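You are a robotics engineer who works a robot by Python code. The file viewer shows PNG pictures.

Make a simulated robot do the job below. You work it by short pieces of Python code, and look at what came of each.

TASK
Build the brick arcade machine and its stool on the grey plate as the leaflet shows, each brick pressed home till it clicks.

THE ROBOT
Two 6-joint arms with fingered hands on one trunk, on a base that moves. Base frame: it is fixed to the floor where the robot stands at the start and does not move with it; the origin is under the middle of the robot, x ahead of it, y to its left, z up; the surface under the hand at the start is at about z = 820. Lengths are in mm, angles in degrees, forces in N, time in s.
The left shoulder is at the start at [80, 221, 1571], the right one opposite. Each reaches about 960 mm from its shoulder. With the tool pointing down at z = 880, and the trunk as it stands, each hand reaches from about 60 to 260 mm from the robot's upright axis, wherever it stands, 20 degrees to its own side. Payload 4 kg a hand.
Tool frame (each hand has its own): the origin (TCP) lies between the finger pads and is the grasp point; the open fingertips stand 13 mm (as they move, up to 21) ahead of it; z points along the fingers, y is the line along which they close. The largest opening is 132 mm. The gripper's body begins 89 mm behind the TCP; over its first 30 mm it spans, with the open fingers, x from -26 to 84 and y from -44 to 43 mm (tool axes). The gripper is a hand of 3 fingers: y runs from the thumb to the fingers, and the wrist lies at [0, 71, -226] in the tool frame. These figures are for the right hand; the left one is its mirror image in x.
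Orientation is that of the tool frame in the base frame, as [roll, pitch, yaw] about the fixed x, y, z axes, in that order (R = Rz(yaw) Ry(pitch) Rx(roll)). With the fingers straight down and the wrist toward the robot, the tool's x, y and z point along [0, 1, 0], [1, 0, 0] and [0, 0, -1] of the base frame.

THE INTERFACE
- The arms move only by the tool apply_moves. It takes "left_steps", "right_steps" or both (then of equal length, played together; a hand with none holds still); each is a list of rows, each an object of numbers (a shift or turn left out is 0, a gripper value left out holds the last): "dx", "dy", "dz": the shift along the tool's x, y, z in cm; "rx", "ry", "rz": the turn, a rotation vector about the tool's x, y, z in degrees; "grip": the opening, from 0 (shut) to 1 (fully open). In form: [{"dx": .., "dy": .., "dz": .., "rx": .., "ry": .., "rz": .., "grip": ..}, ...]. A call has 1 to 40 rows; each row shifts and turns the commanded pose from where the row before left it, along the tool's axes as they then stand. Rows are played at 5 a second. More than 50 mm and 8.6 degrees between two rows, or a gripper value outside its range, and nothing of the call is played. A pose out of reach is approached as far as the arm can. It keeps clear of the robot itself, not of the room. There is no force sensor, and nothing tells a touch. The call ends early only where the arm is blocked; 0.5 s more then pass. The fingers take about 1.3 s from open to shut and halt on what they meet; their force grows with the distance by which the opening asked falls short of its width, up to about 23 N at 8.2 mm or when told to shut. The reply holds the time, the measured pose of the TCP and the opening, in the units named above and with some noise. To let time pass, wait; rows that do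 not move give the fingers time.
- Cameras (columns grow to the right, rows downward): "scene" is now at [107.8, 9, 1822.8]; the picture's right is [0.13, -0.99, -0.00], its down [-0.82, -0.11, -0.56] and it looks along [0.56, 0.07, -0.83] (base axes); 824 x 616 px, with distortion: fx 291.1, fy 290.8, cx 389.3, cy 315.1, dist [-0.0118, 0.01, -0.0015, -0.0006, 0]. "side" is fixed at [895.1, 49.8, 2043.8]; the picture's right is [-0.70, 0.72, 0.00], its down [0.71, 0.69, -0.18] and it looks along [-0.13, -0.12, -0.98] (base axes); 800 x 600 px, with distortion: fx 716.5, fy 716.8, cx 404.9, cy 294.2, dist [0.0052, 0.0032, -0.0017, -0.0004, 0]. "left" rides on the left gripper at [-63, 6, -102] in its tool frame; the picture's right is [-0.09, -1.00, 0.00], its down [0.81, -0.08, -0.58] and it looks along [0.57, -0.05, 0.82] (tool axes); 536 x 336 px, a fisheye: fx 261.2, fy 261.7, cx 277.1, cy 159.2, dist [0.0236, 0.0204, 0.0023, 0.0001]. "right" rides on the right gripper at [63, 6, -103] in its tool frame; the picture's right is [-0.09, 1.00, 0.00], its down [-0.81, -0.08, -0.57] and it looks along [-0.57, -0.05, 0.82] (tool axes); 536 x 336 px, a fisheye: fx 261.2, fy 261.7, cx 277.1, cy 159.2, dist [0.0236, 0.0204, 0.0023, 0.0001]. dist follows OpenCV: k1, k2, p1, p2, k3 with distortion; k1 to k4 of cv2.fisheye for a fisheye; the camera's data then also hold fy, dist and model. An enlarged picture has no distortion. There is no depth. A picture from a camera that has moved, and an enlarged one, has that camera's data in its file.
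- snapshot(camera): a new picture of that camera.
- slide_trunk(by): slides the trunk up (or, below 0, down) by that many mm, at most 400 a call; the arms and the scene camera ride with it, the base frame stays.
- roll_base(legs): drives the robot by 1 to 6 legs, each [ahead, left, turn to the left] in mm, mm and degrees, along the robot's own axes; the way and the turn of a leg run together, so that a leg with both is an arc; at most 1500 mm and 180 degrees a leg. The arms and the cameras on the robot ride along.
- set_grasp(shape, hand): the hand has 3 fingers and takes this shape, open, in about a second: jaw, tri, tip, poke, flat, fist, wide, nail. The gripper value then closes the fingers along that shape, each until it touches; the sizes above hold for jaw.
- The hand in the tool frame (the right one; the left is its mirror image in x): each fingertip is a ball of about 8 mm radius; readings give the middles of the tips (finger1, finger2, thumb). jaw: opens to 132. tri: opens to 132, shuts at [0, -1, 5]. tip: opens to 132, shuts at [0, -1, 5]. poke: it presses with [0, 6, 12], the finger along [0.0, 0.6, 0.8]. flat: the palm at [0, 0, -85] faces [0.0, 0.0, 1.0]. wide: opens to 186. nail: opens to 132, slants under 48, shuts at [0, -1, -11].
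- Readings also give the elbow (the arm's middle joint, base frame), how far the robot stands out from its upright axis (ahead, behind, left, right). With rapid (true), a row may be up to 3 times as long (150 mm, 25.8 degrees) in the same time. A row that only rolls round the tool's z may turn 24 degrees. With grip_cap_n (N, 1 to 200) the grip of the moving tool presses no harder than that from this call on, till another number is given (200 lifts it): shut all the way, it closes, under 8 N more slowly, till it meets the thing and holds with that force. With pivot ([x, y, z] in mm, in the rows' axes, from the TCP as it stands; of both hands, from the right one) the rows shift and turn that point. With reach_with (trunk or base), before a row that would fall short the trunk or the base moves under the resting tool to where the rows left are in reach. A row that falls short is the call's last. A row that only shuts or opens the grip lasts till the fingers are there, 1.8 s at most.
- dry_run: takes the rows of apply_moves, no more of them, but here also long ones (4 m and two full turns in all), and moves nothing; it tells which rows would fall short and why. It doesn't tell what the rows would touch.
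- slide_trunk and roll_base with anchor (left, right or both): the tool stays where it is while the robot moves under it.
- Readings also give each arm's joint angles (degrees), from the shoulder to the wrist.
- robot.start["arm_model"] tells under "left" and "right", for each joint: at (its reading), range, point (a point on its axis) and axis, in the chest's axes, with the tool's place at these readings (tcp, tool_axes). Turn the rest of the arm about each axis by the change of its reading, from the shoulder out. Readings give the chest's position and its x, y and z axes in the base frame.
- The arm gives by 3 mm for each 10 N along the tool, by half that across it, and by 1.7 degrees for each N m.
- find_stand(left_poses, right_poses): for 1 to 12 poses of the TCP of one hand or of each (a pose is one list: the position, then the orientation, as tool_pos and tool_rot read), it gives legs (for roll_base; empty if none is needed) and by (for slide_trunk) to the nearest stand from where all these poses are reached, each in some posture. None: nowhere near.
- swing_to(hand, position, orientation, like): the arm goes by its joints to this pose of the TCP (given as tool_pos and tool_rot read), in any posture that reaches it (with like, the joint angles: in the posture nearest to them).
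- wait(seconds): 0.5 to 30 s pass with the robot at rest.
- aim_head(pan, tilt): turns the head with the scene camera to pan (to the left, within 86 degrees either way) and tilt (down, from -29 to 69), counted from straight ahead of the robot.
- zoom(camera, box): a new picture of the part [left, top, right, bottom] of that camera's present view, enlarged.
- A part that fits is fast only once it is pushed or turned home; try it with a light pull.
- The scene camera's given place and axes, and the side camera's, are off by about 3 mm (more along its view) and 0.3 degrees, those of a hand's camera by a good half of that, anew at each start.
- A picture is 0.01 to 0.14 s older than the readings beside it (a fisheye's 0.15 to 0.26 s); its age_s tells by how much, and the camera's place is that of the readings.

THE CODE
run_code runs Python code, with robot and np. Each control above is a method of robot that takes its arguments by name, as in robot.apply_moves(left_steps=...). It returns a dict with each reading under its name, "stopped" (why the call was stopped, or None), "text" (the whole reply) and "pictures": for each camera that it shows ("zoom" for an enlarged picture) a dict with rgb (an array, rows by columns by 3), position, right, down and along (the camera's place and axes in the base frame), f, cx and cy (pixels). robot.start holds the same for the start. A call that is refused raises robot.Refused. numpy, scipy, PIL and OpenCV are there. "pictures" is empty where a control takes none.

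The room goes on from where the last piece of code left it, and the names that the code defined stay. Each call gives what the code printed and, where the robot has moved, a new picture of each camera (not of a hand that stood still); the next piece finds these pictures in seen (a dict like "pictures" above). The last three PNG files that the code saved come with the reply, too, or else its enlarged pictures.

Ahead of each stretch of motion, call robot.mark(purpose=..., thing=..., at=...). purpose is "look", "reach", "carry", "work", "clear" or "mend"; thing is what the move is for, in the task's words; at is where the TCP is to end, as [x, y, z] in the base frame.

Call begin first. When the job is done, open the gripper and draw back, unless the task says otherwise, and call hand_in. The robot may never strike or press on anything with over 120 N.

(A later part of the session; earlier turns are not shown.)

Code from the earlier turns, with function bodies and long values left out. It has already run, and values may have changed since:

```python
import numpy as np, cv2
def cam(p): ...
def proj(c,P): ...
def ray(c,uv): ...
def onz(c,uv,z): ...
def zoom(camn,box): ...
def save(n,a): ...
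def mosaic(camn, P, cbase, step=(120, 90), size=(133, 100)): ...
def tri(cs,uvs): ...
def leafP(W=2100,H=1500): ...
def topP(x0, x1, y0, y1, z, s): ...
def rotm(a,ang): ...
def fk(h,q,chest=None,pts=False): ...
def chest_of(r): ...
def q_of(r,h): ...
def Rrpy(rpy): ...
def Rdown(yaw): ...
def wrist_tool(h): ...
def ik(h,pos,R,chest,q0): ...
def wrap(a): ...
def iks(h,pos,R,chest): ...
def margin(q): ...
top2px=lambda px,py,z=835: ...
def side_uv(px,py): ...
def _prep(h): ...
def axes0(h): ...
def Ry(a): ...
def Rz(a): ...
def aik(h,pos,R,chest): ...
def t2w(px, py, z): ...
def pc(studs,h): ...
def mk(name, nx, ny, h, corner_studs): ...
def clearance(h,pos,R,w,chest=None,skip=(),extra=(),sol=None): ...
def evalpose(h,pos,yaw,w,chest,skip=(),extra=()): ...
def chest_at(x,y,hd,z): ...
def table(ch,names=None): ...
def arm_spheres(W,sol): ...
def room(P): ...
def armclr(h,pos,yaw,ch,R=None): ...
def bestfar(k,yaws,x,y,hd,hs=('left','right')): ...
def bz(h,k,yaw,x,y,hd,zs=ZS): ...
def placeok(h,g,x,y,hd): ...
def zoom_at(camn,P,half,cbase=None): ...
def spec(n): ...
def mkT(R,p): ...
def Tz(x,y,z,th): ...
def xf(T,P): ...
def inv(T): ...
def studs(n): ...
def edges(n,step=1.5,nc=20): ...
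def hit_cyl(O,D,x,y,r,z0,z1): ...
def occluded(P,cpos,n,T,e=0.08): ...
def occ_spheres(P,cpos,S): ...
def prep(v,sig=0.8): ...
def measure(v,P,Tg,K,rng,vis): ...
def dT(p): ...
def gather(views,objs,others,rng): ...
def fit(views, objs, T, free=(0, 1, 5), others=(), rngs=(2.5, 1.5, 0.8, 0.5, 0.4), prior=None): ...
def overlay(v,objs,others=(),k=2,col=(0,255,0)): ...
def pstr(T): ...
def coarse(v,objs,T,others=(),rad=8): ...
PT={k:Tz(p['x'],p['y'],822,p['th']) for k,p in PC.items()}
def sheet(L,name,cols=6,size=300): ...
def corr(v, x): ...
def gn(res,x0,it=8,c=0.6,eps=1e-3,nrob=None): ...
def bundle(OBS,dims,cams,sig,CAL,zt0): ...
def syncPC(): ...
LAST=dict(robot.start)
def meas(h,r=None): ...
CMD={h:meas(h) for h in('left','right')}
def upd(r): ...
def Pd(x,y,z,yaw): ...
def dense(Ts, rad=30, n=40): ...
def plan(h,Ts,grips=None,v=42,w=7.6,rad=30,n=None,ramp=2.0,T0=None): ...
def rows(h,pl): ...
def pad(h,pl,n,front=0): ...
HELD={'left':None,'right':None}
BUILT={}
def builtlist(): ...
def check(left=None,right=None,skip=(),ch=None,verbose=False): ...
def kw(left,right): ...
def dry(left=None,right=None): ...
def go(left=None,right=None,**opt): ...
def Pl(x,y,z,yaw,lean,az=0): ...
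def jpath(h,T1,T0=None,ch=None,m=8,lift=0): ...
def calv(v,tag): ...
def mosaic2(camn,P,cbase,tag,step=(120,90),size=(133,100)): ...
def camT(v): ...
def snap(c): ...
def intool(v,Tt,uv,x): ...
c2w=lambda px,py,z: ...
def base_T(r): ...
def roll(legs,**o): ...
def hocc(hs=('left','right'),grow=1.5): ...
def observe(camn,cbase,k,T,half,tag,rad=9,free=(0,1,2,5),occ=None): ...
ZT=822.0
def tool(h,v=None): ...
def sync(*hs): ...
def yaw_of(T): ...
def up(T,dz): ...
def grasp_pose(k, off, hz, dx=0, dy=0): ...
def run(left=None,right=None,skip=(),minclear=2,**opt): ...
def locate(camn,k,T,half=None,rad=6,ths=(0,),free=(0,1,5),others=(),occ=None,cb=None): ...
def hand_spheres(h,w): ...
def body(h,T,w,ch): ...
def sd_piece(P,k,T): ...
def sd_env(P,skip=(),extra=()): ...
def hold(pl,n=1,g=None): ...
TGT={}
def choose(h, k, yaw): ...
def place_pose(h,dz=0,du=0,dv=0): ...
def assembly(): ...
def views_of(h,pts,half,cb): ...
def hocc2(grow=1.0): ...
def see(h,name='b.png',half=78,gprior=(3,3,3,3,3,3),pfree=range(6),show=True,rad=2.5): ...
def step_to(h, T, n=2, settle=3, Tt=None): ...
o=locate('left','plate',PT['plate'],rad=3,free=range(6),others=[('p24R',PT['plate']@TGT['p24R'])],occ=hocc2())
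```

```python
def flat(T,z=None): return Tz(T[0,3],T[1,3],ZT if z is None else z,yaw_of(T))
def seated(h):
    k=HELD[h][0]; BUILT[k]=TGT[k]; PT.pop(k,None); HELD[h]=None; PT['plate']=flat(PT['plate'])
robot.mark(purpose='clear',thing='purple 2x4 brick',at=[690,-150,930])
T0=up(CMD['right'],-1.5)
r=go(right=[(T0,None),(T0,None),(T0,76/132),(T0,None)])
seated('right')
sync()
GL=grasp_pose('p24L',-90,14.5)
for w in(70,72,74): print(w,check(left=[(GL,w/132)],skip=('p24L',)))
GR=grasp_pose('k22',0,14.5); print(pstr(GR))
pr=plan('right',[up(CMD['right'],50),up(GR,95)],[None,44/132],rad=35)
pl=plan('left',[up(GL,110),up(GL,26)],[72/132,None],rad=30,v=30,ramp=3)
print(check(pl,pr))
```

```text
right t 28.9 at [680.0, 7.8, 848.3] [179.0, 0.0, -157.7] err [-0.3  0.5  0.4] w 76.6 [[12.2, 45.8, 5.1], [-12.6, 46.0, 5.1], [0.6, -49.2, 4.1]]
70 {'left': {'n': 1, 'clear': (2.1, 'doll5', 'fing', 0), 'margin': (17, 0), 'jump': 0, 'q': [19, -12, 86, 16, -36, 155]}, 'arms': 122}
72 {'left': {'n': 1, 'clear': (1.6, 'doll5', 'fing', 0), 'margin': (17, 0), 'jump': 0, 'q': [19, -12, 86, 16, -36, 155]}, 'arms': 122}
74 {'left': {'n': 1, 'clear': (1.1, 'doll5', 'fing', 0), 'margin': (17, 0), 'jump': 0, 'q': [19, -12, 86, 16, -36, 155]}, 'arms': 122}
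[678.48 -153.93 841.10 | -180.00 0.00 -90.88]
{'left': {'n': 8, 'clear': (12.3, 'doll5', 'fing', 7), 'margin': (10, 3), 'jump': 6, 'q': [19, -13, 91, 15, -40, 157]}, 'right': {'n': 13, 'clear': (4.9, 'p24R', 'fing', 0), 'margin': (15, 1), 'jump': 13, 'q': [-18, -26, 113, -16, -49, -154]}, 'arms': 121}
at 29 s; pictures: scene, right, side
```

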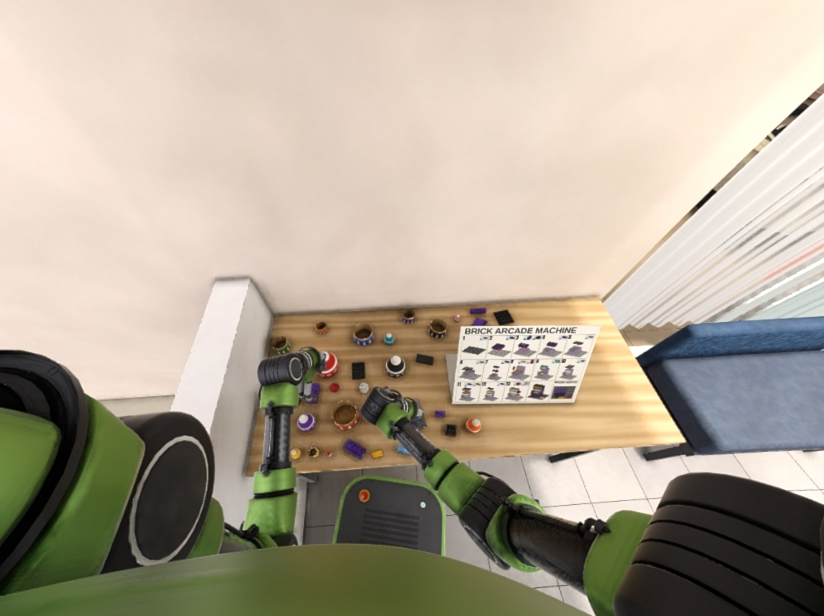

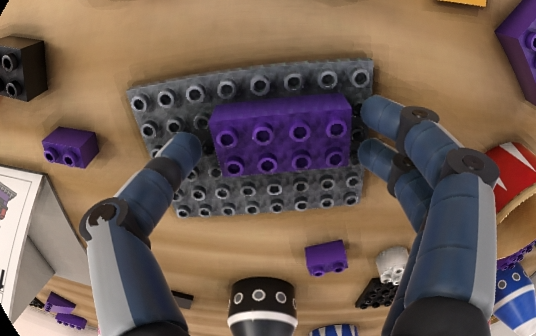

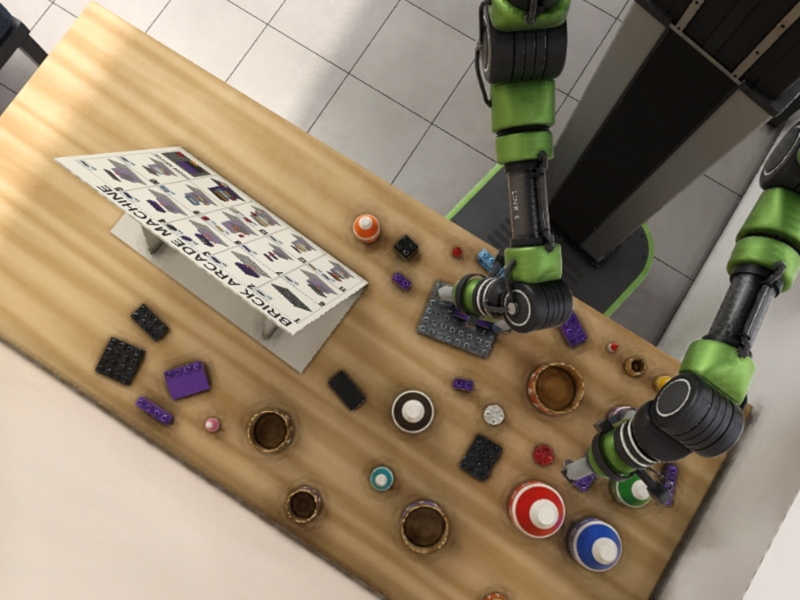

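```python
def look(h,k,rad=4,name='b.png',free=range(6),ths=(0,)):
    cb=snap(h); Tt=tool(h,cb); oth=[(n,T) for n,T in PT.items() if n!=k and np.linalg.norm(T[:3,3]-PT[k][:3,3])<120]
    o=locate(h,k,PT[k],rad=rad,free=free,occ=hocc2(),cb=cb,others=oth,ths=ths); print(k,pstr(o['T']),'was',pstr(PT[k]),'s',round(o['s'],1),o['inf']['n'],o['inf']['nvis'],o['inf']['med'],'| in tool',pstr(inv(Tt)@o['T']))
    if name: save(name,overlay(o['v'],[(k,o['T'])],k=1.4))
    return o,Tt
robot.mark(purpose='reach',thing='second purple 2x4 brick',at=GL[:3,3].round().tolist())
pl=plan('left',[up(GL,110),up(GL,26)],[72/132,None],rad=30,v=30,ramp=3,n=11)
r=run(hold(pl,5),pr)
o,Tt=look('left','p24L')
```

```text
{'left': {'n': 16, 'clear': (12.3, 'doll5', 'fing', 10), 'margin': (10, 4), 'jump': 4, 'q': [19, -13, 91, 15, -40, 157]}, 'right': {'n': 13, 'clear': (4.9, 'p24R', 'fing', 0), 'margin': (15, 1), 'jump': 13, 'q': [-18, -26, 113, -16, -49, -154]}, 'arms': 120} 
left t 32.2 at [739.4, 320.9, 866.3] [179.9, 0.2, -85.9] err [-1.2 -0.5 -0.8] w 72.2 [[-11.7, 44.5, 5.6], [12.3, 44.1, 5.1], [-0.4, -45.4, 4.2]]
right t 32.2 at [676.7, -153.1, 935.0] [-179.5, -0.1, -90.8] err [-1.8  0.8 -1.1] w 44.1 [[11.6, 30.4, 5.2], [-12.0, 30.1, 5.1], [0.5, -31.2, 3.8]]
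p24L [741.62 320.38 820.86 | -0.26 0.09 4.58] was [741.19 321.44 822.00 | 0.00 0.00 4.57] s 7.6 517 517 0.02 | in tool [0.24 -1.94 44.73 | 179.47 0.02 -90.30]
at 32 s; pictures: scene, right, left, side, b.png
```

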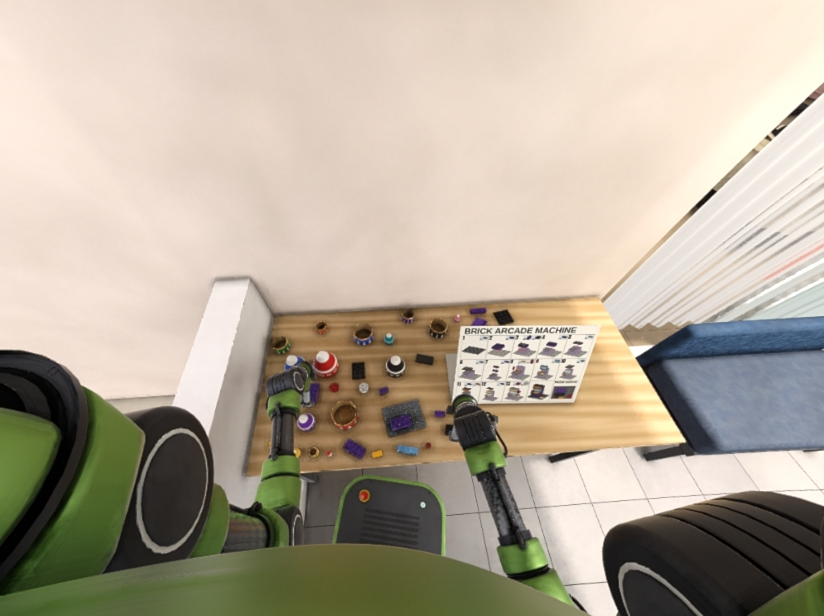

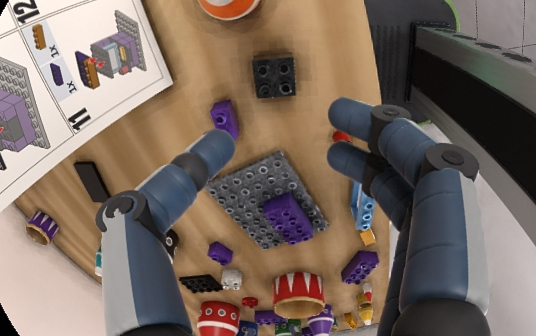

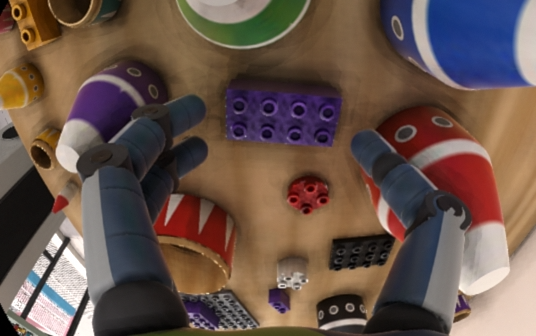

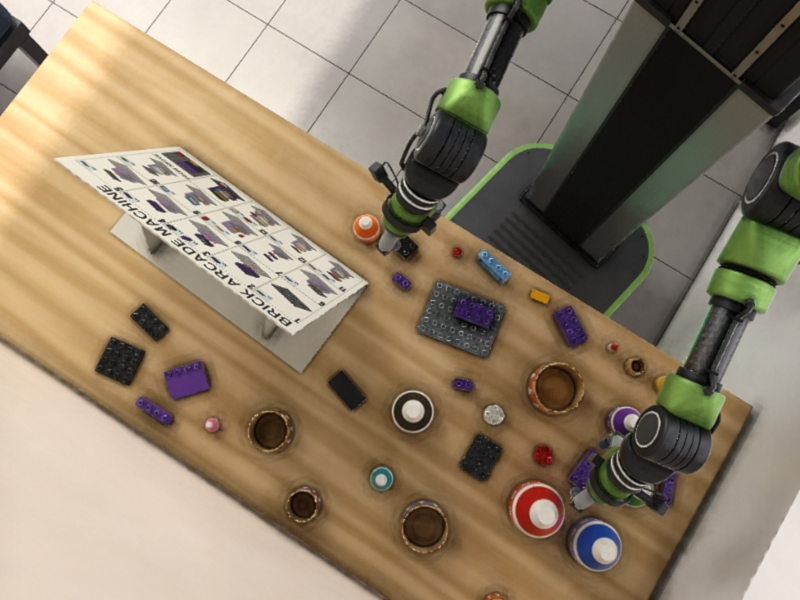

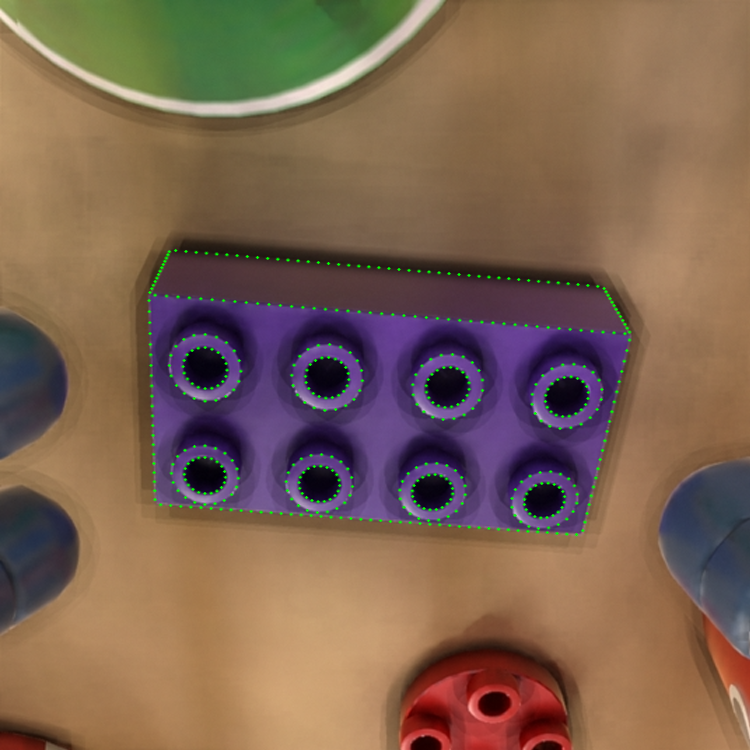

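```python
def grip(h,k,o,Tt,off,hz,dx=0,dy=0,g=0.0,minclear=-1,**opt):
    PT[k]=flat(o['T'],o['T'][2,3]); CMD[h]=Tt; G=grasp_pose(k,off,hz,dx,dy)
    pl=hold(plan(h,[G],v=11,ramp=2),2); pl+=[(G,g),(G,None)]
    w0=LAST[h+'_gripper_width']; c=check(**{h:[(T,w0/132) for T,_ in pl]},skip=(k,)); print(c)
    if c[h]['clear'][0]<minclear: raise RuntimeError('too near')
    r=go(**{h:pl},**opt); o,Tt=look(h,k,rad=3); HELD[h]=(k,inv(Tt)@o['T']); CMD[h]=Tt; return o
o=grip('left','p24L',o,Tt,-90,14.5)
```

```text
{'left': {'n': 9, 'clear': (0.1, 'doll5', 'fing', 4), 'margin': (15, 0), 'jump': 2, 'q': [19, -12, 85, 16, -36, 156]}, 'arms': 293}
left t 34.9 at [740.6, 321.8, 840.9] [-179.7, -0.3, -85.4] err [-0.4  1.5  0.9] w 57.7 [[-11.1, 37.9, 4.2], [11.6, 38.0, 5.1], [-0.3, -37.7, 2.5]]
p24L [742.23 320.91 821.93 | -0.29 -0.55 4.71] was [741.62 320.38 820.86 | 0.00 0.00 4.58] s 7.7 484 484 0.03 | in tool [-0.03 -0.16 18.92 | -180.00 0.31 -89.87]
at 35 s; pictures: scene, left, side, b.png
```

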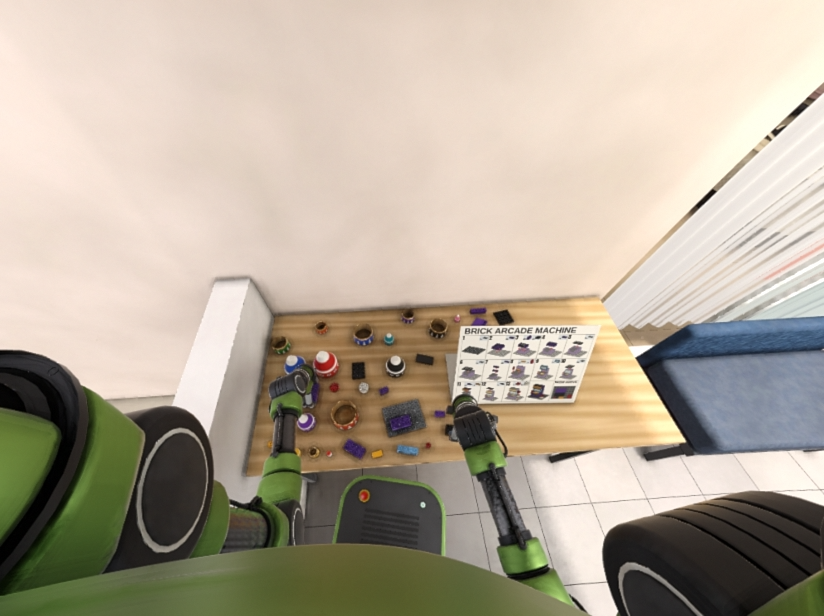

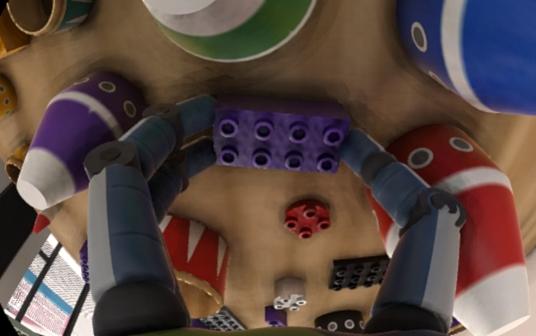

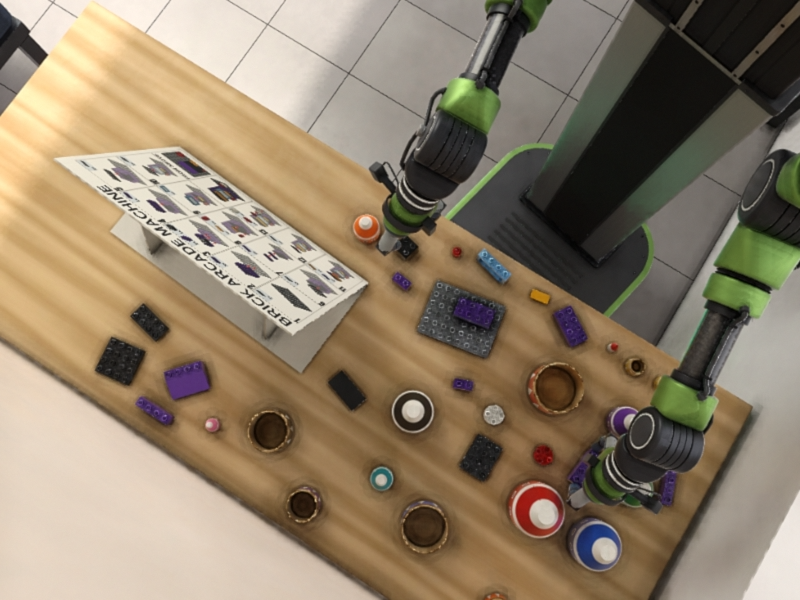

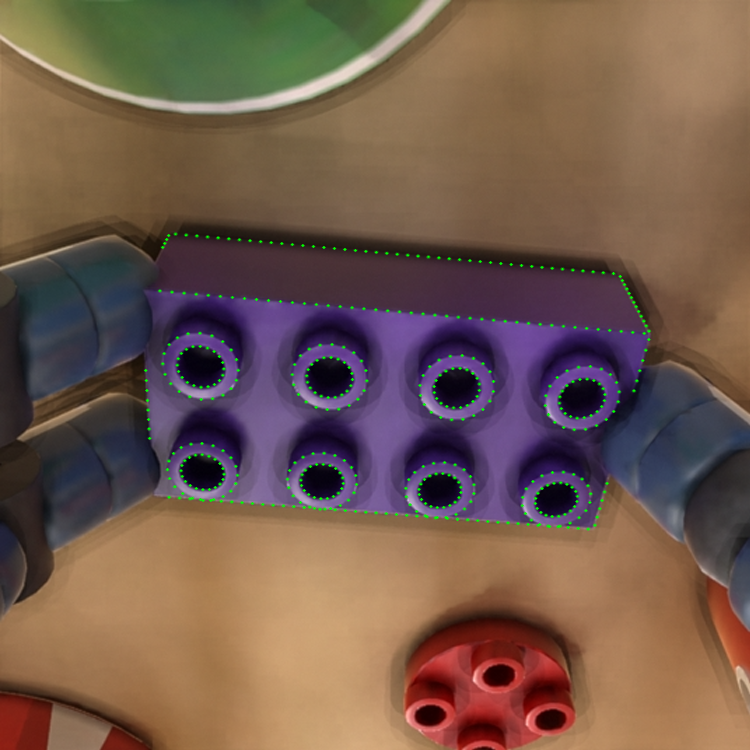

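```python
choose('left','p24L',-157); P=place_pose('left',7,dv=3.5)
A=up(CMD['left'],85); A[:3,3]+=[-3,0,0]; B=up(P,62)
pl=hold(plan('left',[A,B,P],rad=[35,30],v=36,ramp=3),5)
robot.mark(purpose='carry',thing='second purple 2x4 brick',at=place_pose('left')[:3,3].round().tolist())
print([ (check(left=[p],skip=('plate',))['left']['clear'][:3]) for p in pl[:19:2]])
r=run(left=pl,minclear=0)
Tt=see('left')
```

```text
[(6.8, 'doll5', 'fing'), (28.2, 'doll5', 'fing'), (42.9, 'doll5', 'fing'), (37.7, 'doll9', 'held'), (35.8, 'doll9', 'held'), (40.9, 'doll9', 'held'), (50.5, 'p24R', 'held'), (11.9, 'p24R', 'held'), (1.2, 'p24R', 'fing'), (1.2, 'p24R', 'fing')]
{'left': {'n': 22, 'clear': (1.2, 'p24R', 'fing', 16), 'margin': (9, 3), 'jump': 7, 'q': [-26, -8, 85, 34, -50, 122]}, 'arms': 92} 
left t 39.4 at [713.6, 23.6, 855.4] [179.6, -0.1, -157.2] err [-0.1  0.4  1.1] w 57.6 [[-11.9, 37.6, 4.6], [11.9, 37.2, 4.6], [-0.3, -37.7, 2.5]]
off target [-2.98 3.30 8.96 | 0.16 -0.07 0.07] | in hand [-0.18 0.04 18.67 | -179.84 0.66 -89.84] | plate [701.52 -0.30 820.66 | -0.13 -0.13 -67.42]
   tool [712.03 24.45 854.60 | 179.53 -0.13 -157.19] cmd [713.70 23.20 854.32 | 179.69 -0.00 -157.34] n 484 0.01 [0.06, 0.08, 0.1, 0.15, 0.18, 0.12] 2248 0.2
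at 39 s; pictures: scene, left, side, b.png
```

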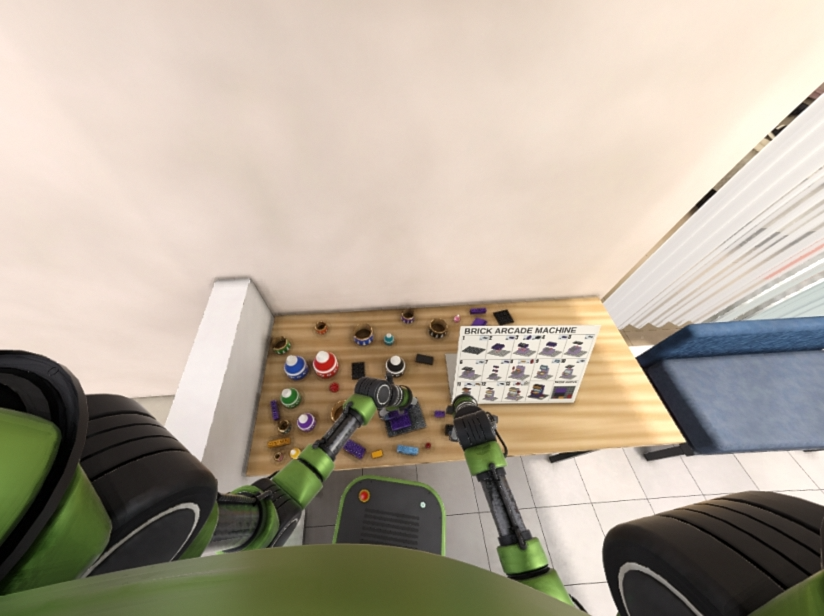

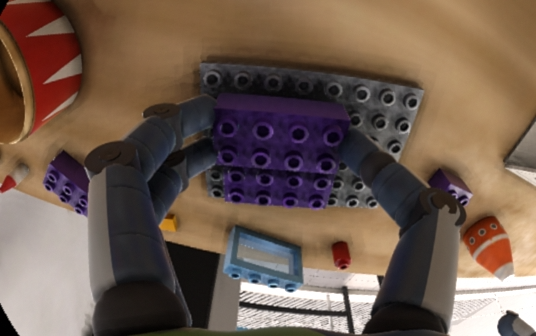

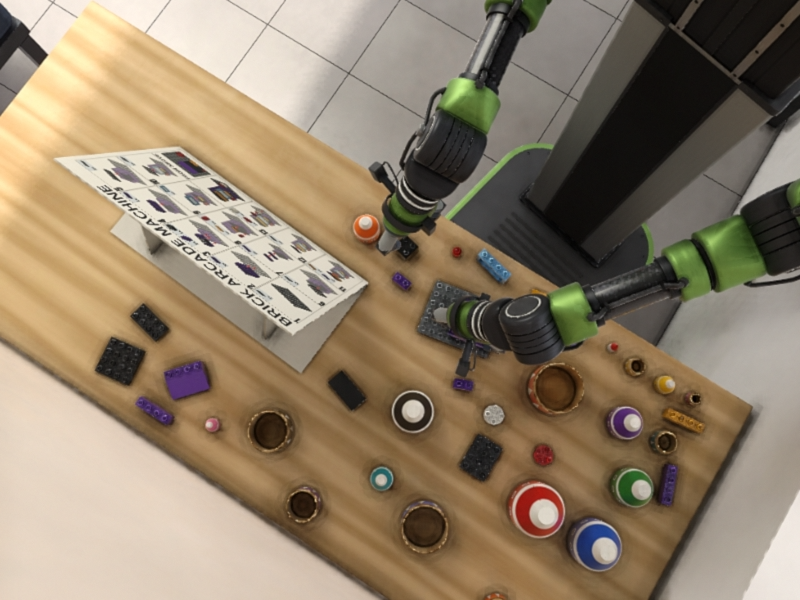

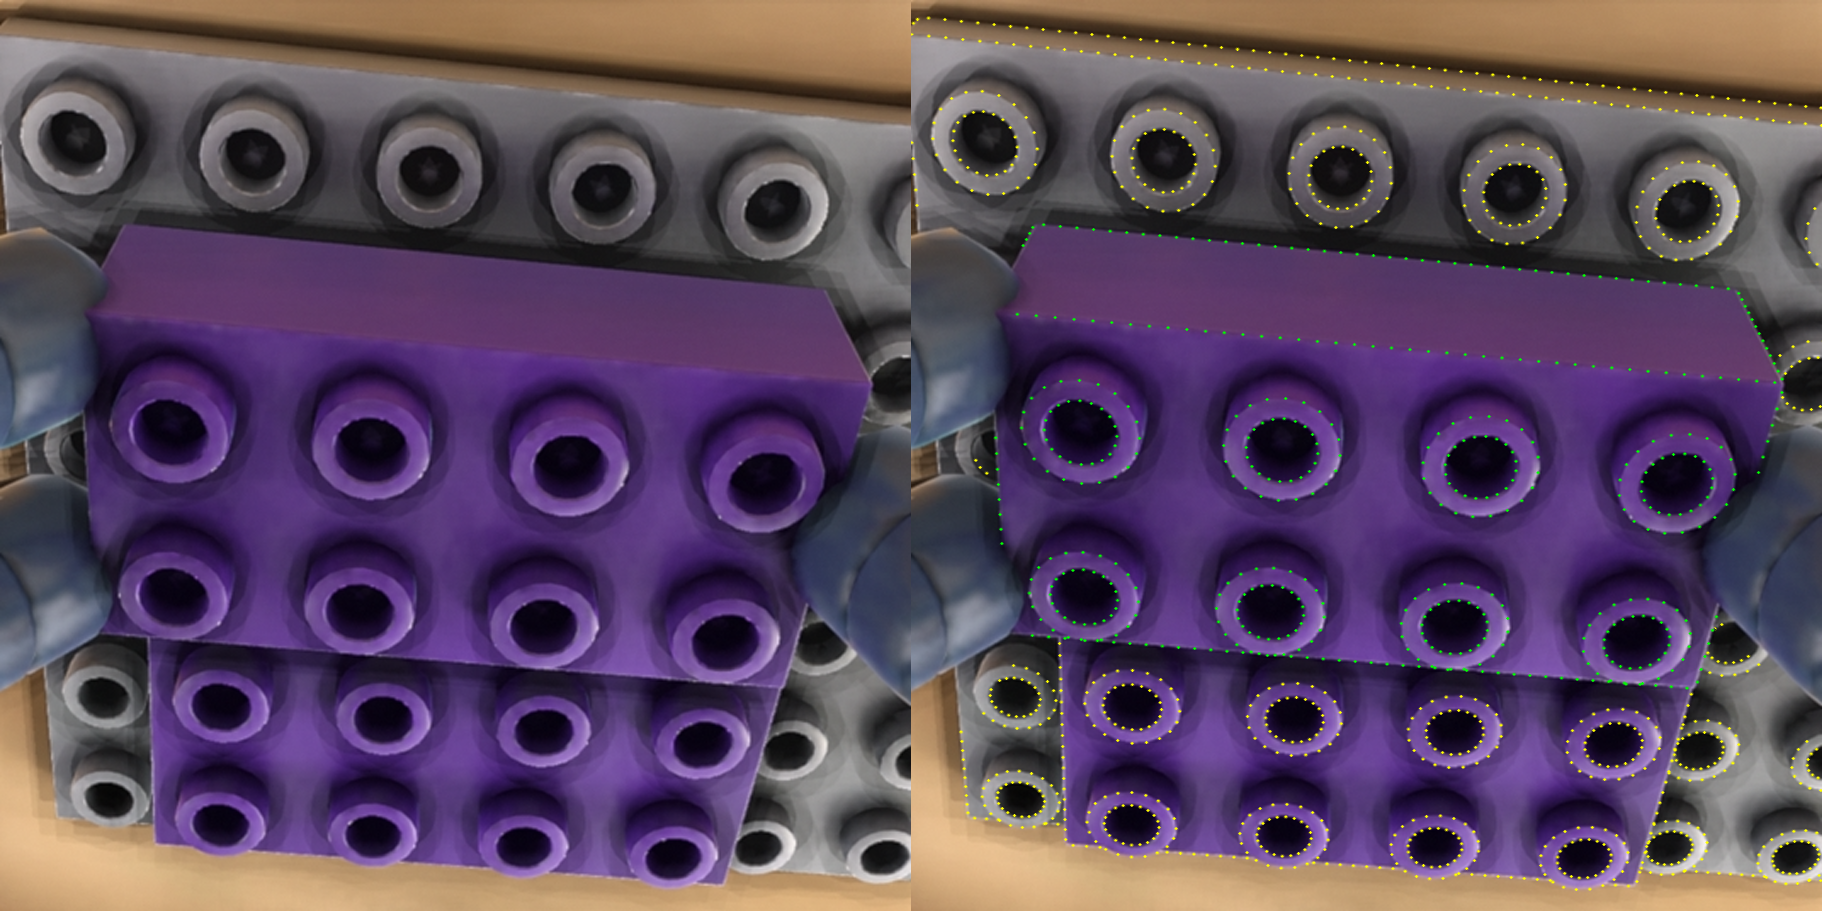

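```python
pl=step_to('left',place_pose('left',5.5,dv=0.3),n=3,settle=5,Tt=Tt)
r=go(left=[(T,0.0) for T,g in pl],grip_cap_n=8)
Tt=see('left')
```

```text
left t 41.1 at [711.9, 20.1, 851.2] [179.6, -0.1, -157.2] err [ 1.4 -0.4  0. ] w 58.9 [[-11.9, 37.6, 4.6], [11.9, 37.2, 4.6], [1.1, -38.3, 4.4]]
off target [1.39 0.52 4.45 | 0.18 0.66 0.09] | in hand [-0.18 -0.53 19.11 | -179.82 -0.05 -89.85] | plate [701.45 0.98 821.59 | -0.13 -0.11 -67.53]
   tool [710.87 21.10 851.48 | 179.50 -0.12 -157.29] cmd [710.45 20.54 851.16 | 179.46 -0.29 -157.26] n 488 0.02 [0.06, 0.08, 0.1, 0.15, 0.18, 0.12] 2230 0.19
at 41 s; pictures: scene, left, side, b.png
```

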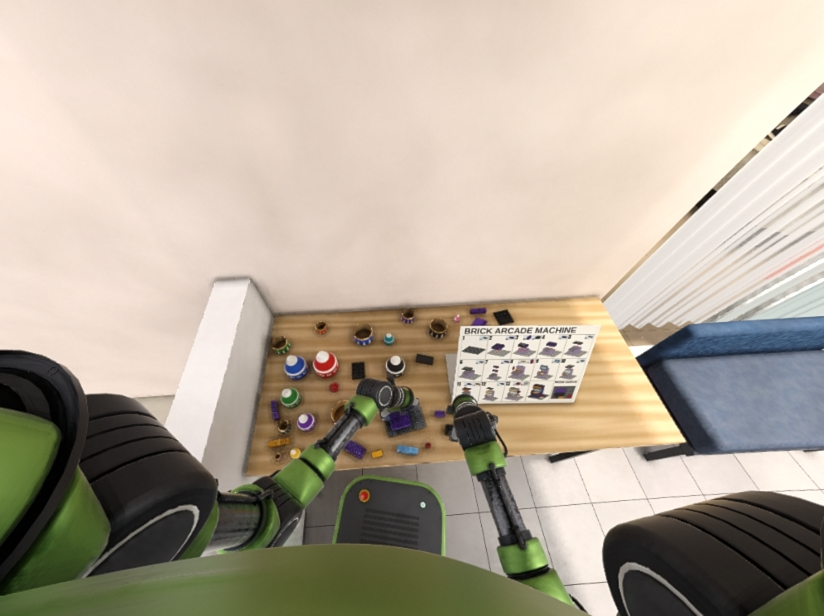

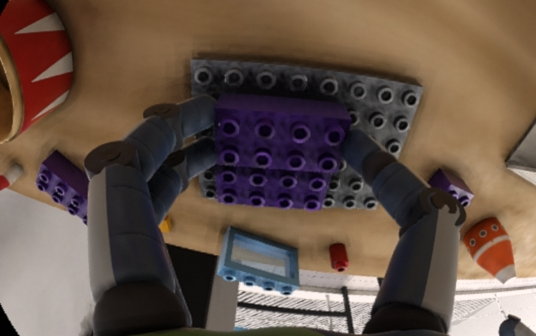

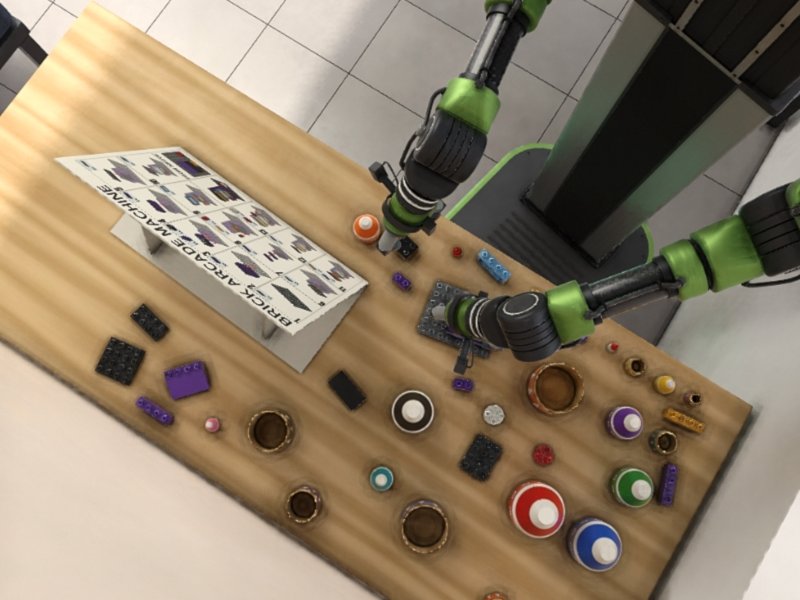

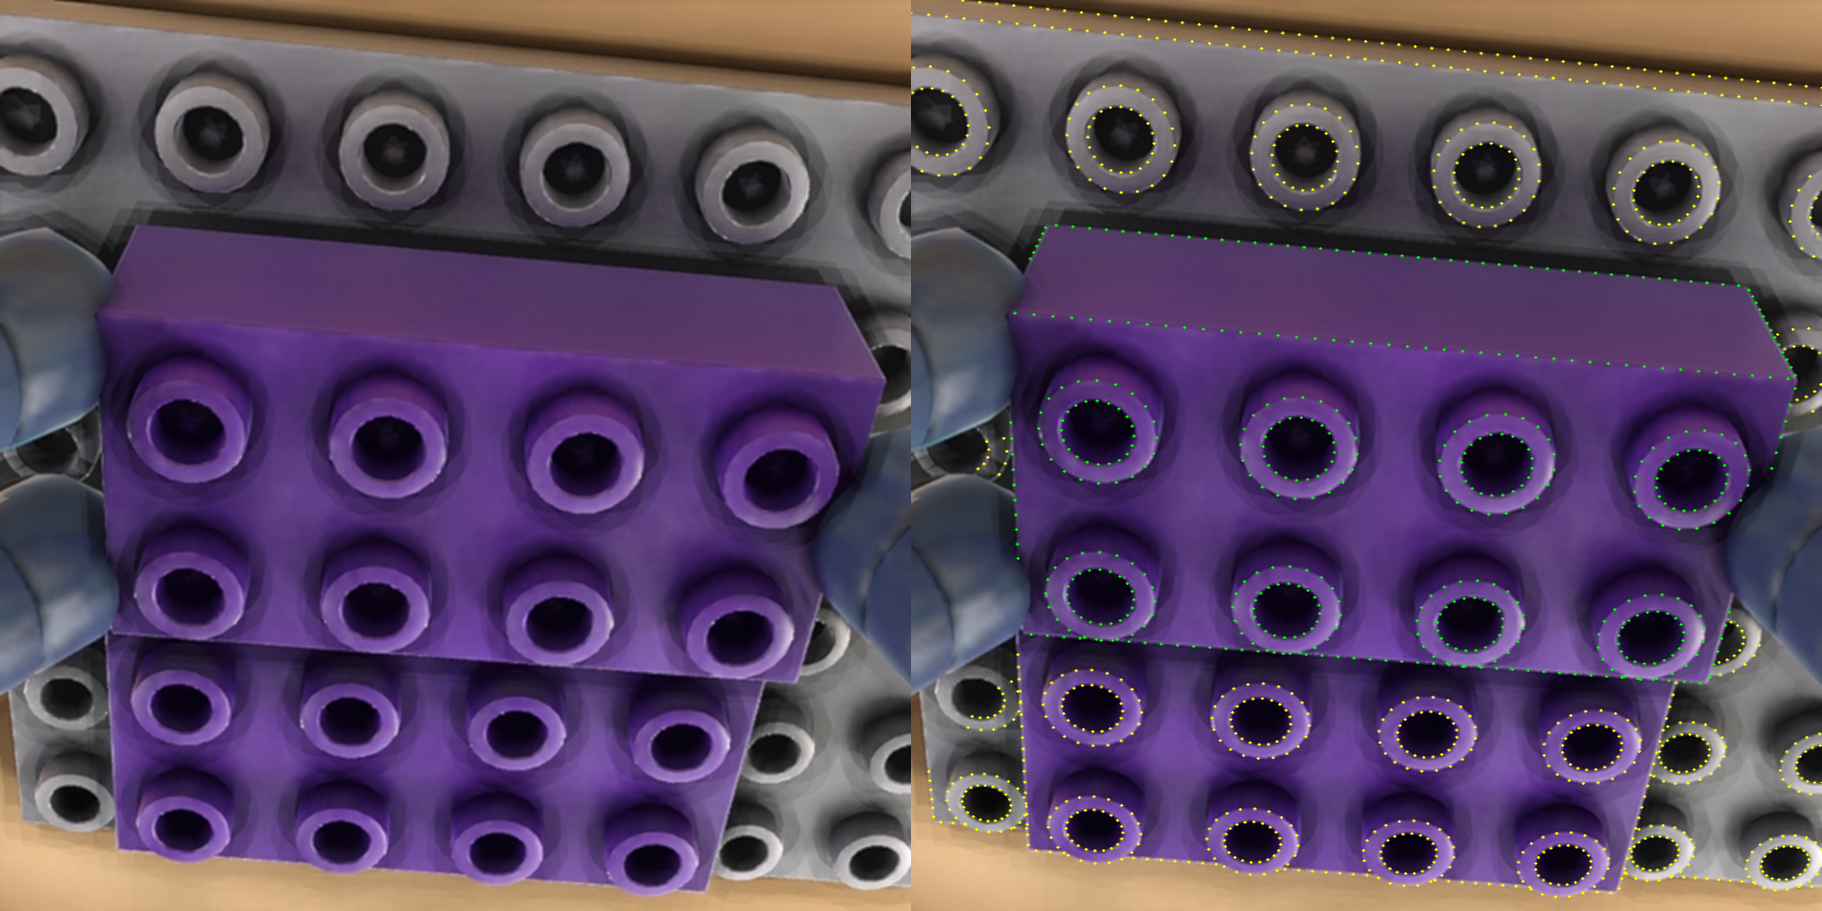

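```python
CMD['left']=Tt
pl=hold(plan('left',[place_pose('left',4.4,dv=0.05),place_pose('left',3.0,dv=0.05)],n=3,ramp=0.5,rad=0.3),5)
r=go(left=pl)
Tt=see('left',show=False); save('b.png',see.V[0]['rgb'])
```

```text
left t 42.8 at [711.1, 21.4, 851.9] [-179.9, -0.3, -157.2] err [ 1.2 -1.   1.9] w 58.9 [[-11.9, 37.6, 4.6], [11.9, 37.2, 4.6], [1.1, -38.3, 4.4]]
off target [-0.00 0.00 3.71 | 0.27 0.16 -0.01] | in hand [-0.29 -0.52 19.00 | -179.60 -0.01 -89.87] | plate [703.60 -0.25 822.63 | -0.16 -0.21 -67.22]
   tool [711.78 21.17 851.63 | -179.94 -0.29 -157.10] cmd [709.88 22.43 850.03 | -179.84 -0.31 -157.38] n 489 0.01 [0.06, 0.08, 0.1, 0.15, 0.18, 0.11] 2234 0.2
at 43 s; pictures: scene, side, b.png
```

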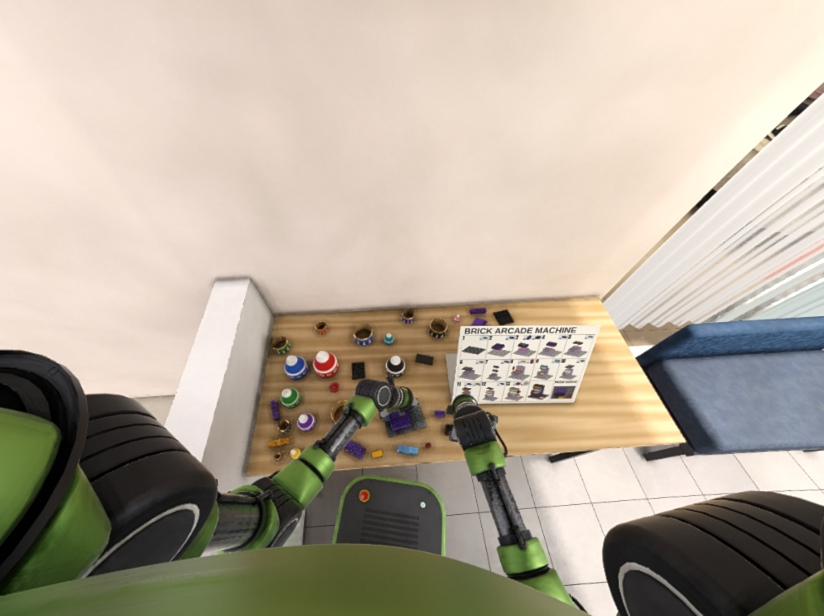

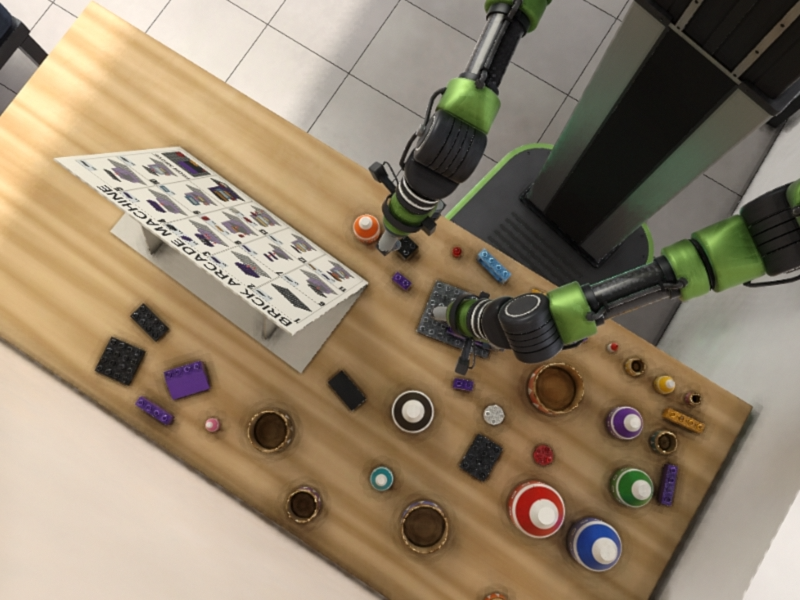

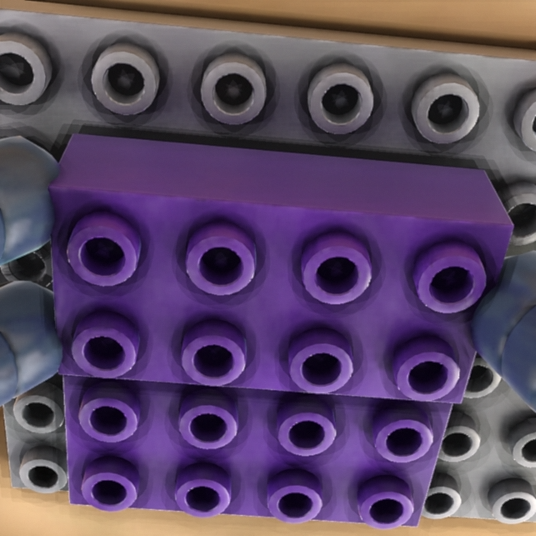

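```python
def press(h,z0,depth=10.5,pull=0.7,n=5,**opt):
    # z0: the height over the seat that the commanded pose now stands for
    C=CMD[h].copy(); lo=up(C,-z0-depth); hi=up(C,-z0+pull)
    pl=[(C,0.0)]+hold(plan(h,[lo],n=n,ramp=1.5),2)+hold(plan(h,[hi],n=3,ramp=1,T0=lo),4)
    robot.mark(purpose='work',thing=NAME[HELD[h][0]],at=up(C,-z0)[:3,3].round().tolist())
    return go(**{h:pl},**opt)
NAME={'p24R':'purple 2x4 brick','p24L':'purple 2x4 brick','p24F':'purple 2x4 brick','k22':'black 2x2 brick','p12L':'purple 1x2 brick','p12R':'purple 1x2 brick','k24':'black 2x4 plate','k34':'black 3x4 plate','p14R':'purple 1x4 brick','p14L':'purple 1x4 brick','otile':'orange 1x2 tile','r11':'red round brick (joystick)','win':'blue window (screen)','k44':'black 4x4 plate','slope':'purple slope','o14':'orange 1x4 brick','ktile':'black 2x4 tile','w22':'white round brick (stool)','r22':'red round plate (stool seat)'}
r=press('left',3.0,grip_cap_n=200)
HELD['left']=('p24L',HELD['left'][1]); PT['plate']=up(PT['plate'],0.7)
Tt=see('left')
```

```text
left t 45.9 at [710.9, 20.2, 847.8] [-179.9, -0.3, -157.2] err [ 1.  -2.2  0.1] w 58.2 [[-12.4, 38.8, 4.1], [12.5, 37.7, 4.0], [-0.1, -37.4, 2.8]]
off target [0.03 -0.08 -0.05 | -0.03 0.03 0.02] | in hand [-0.18 0.42 18.13 | -179.67 -0.20 -89.87] | plate [702.21 1.23 822.82 | 0.09 0.22 -67.32]
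   tool [710.81 21.64 847.39 | 179.95 -0.26 -157.17] cmd [709.88 22.43 847.73 | -179.84 -0.31 -157.38] n 482 0.03 [0.07, 0.08, 0.1, 0.15, 0.19, 0.12] 2223 0.18
at 46 s; pictures: scene, left, side, b.png
```

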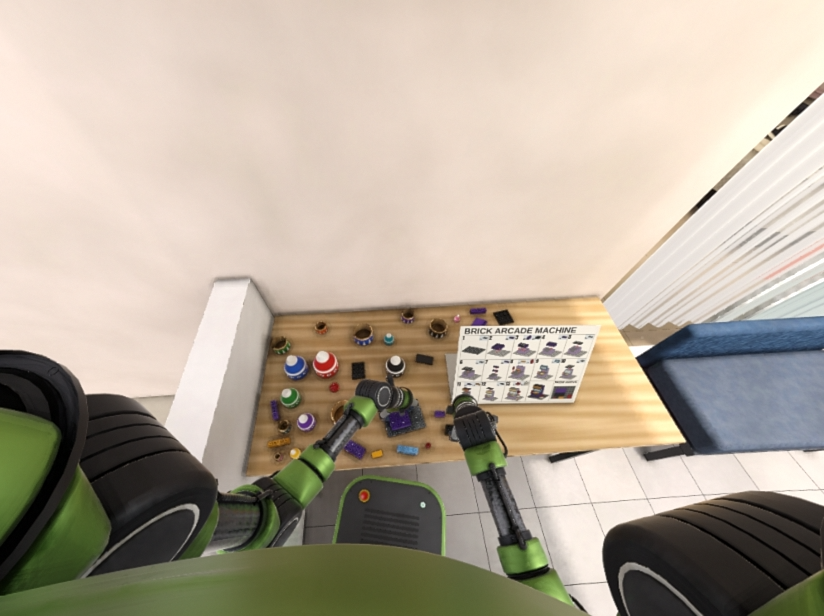

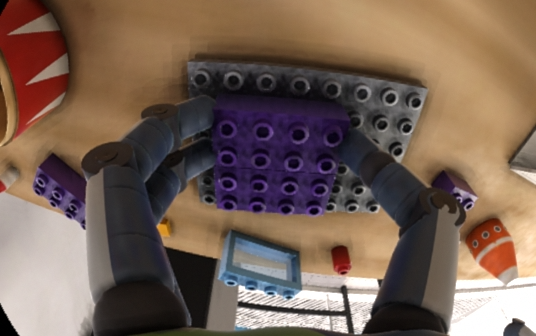

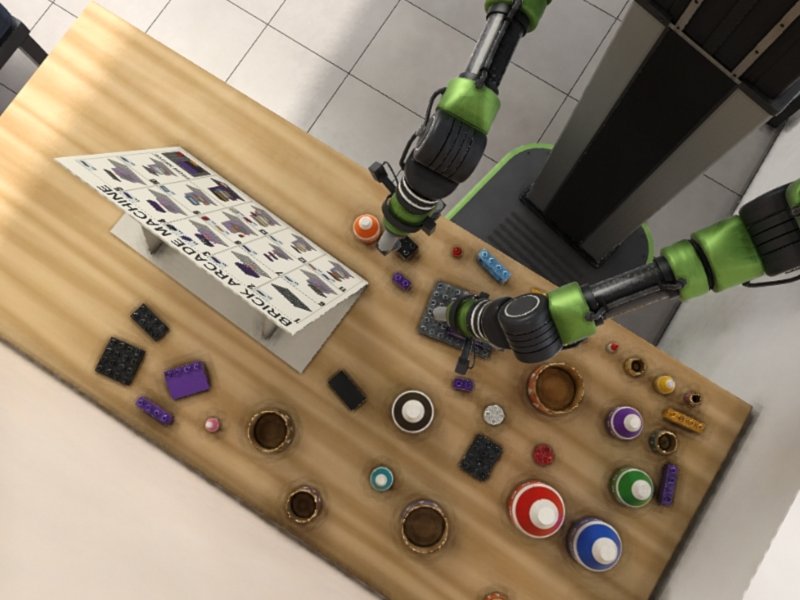

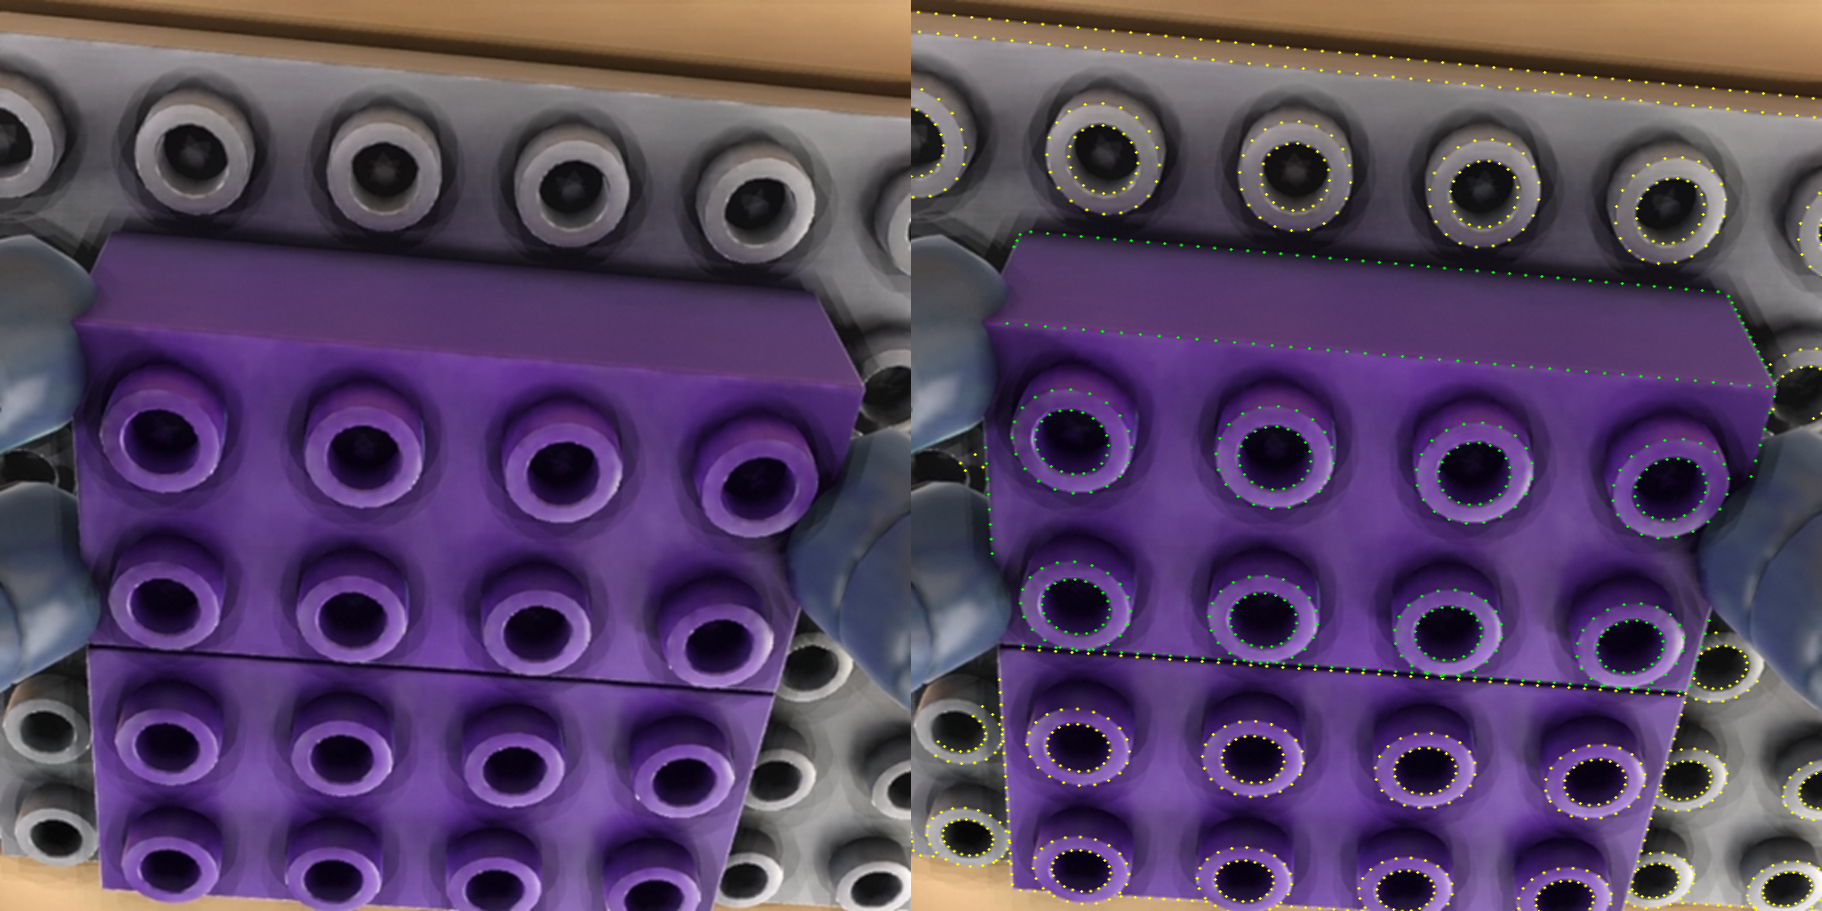

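```python
def release(h,w,dz=-0.7):
    T0=up(CMD[h],dz); robot.mark(purpose='clear',thing=NAME[HELD[h][0]],at=up(T0,40)[:3,3].round().tolist())
    r=go(**{h:[(T0,None),(T0,w/132)]}); seated(h); return r
release('left',74)
CMD['right']=tool('right')
GL=grasp_pose('p12L',180,14); GR=grasp_pose('p12R',0,14)
print(check(left=[(GL,26/132)],skip=('p12L',)),check(right=[(GR,26/132)],skip=('p12R',)))
pl=plan('left',[up(CMD['left'],45),up(GL,58),up(GL,26)],[None,26/132,None],rad=25,v=30,ramp=2)
pr=plan('right',[up(GR,70),up(GR,40)],[26/132,None],rad=25,v=20,ramp=3)
robot.mark(purpose='reach',thing='purple 1x2 bricks',at=GL[:3,3].round().tolist())
r=run(hold(pl,5),pr)
o,Tt=look('left','p12L')
```

```text
left t 47.3 at [710.7, 19.9, 847.5] [-179.9, -0.3, -157.2] err [ 0.8 -2.5  0.5] w 71.9 [[-11.9, 44.7, 5.0], [12.7, 45.2, 5.2], [-0.4, -46.0, 4.8]]
{'left': {'n': 1, 'clear': (22.7, 'doll0', 'fing', 0), 'margin': (17, 0), 'jump': 0, 'q': [-14, 16, 53, 28, -98, 43]}, 'arms': 173} {'right': {'n': 1, 'clear': (2.0, 'k22', 'fing', 0), 'margin': (18, 0), 'jump': 0, 'q': [-21, -14, 87, -17, -36, -154]}, 'arms': 43}
{'left': {'n': 20, 'clear': (4.1, 'p24L', 'fing', 0), 'margin': (7, 12), 'jump': 8, 'q': [-14, 14, 61, 29, -103, 46]}, 'right': {'n': 8, 'clear': (26.6, 'p12R', 'fing', 7), 'margin': (13, 4), 'jump': 4, 'q': [-21, -16, 96, -15, -42, -157]}, 'arms': 59} 
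left t 51.4 at [783.1, 77.7, 865.9] [-179.8, 0.1, 123.3] err [ 0.9 -2.  -0.7] w 26.2 [[-11.5, 21.3, 4.6], [12.0, 21.3, 5.4], [0.4, -21.8, 3.9]]
right t 51.4 at [727.2, -117.1, 880.2] [179.8, -0.1, -84.7] err [ 0.7  0.2 -0.4] w 25.4 [[11.9, 20.9, 5.0], [-11.6, 22.0, 4.7], [-0.7, -22.2, 3.4]]
p12L [782.18 78.65 822.24 | -0.02 -0.24 -56.51] was [781.70 79.38 822.00 | 0.00 0.00 -56.77] s 7.4 214 215 0.0 | in tool [0.24 -0.74 43.67 | -179.83 0.13 179.79]
at 51 s; pictures: scene, right, left, side, b.png
```

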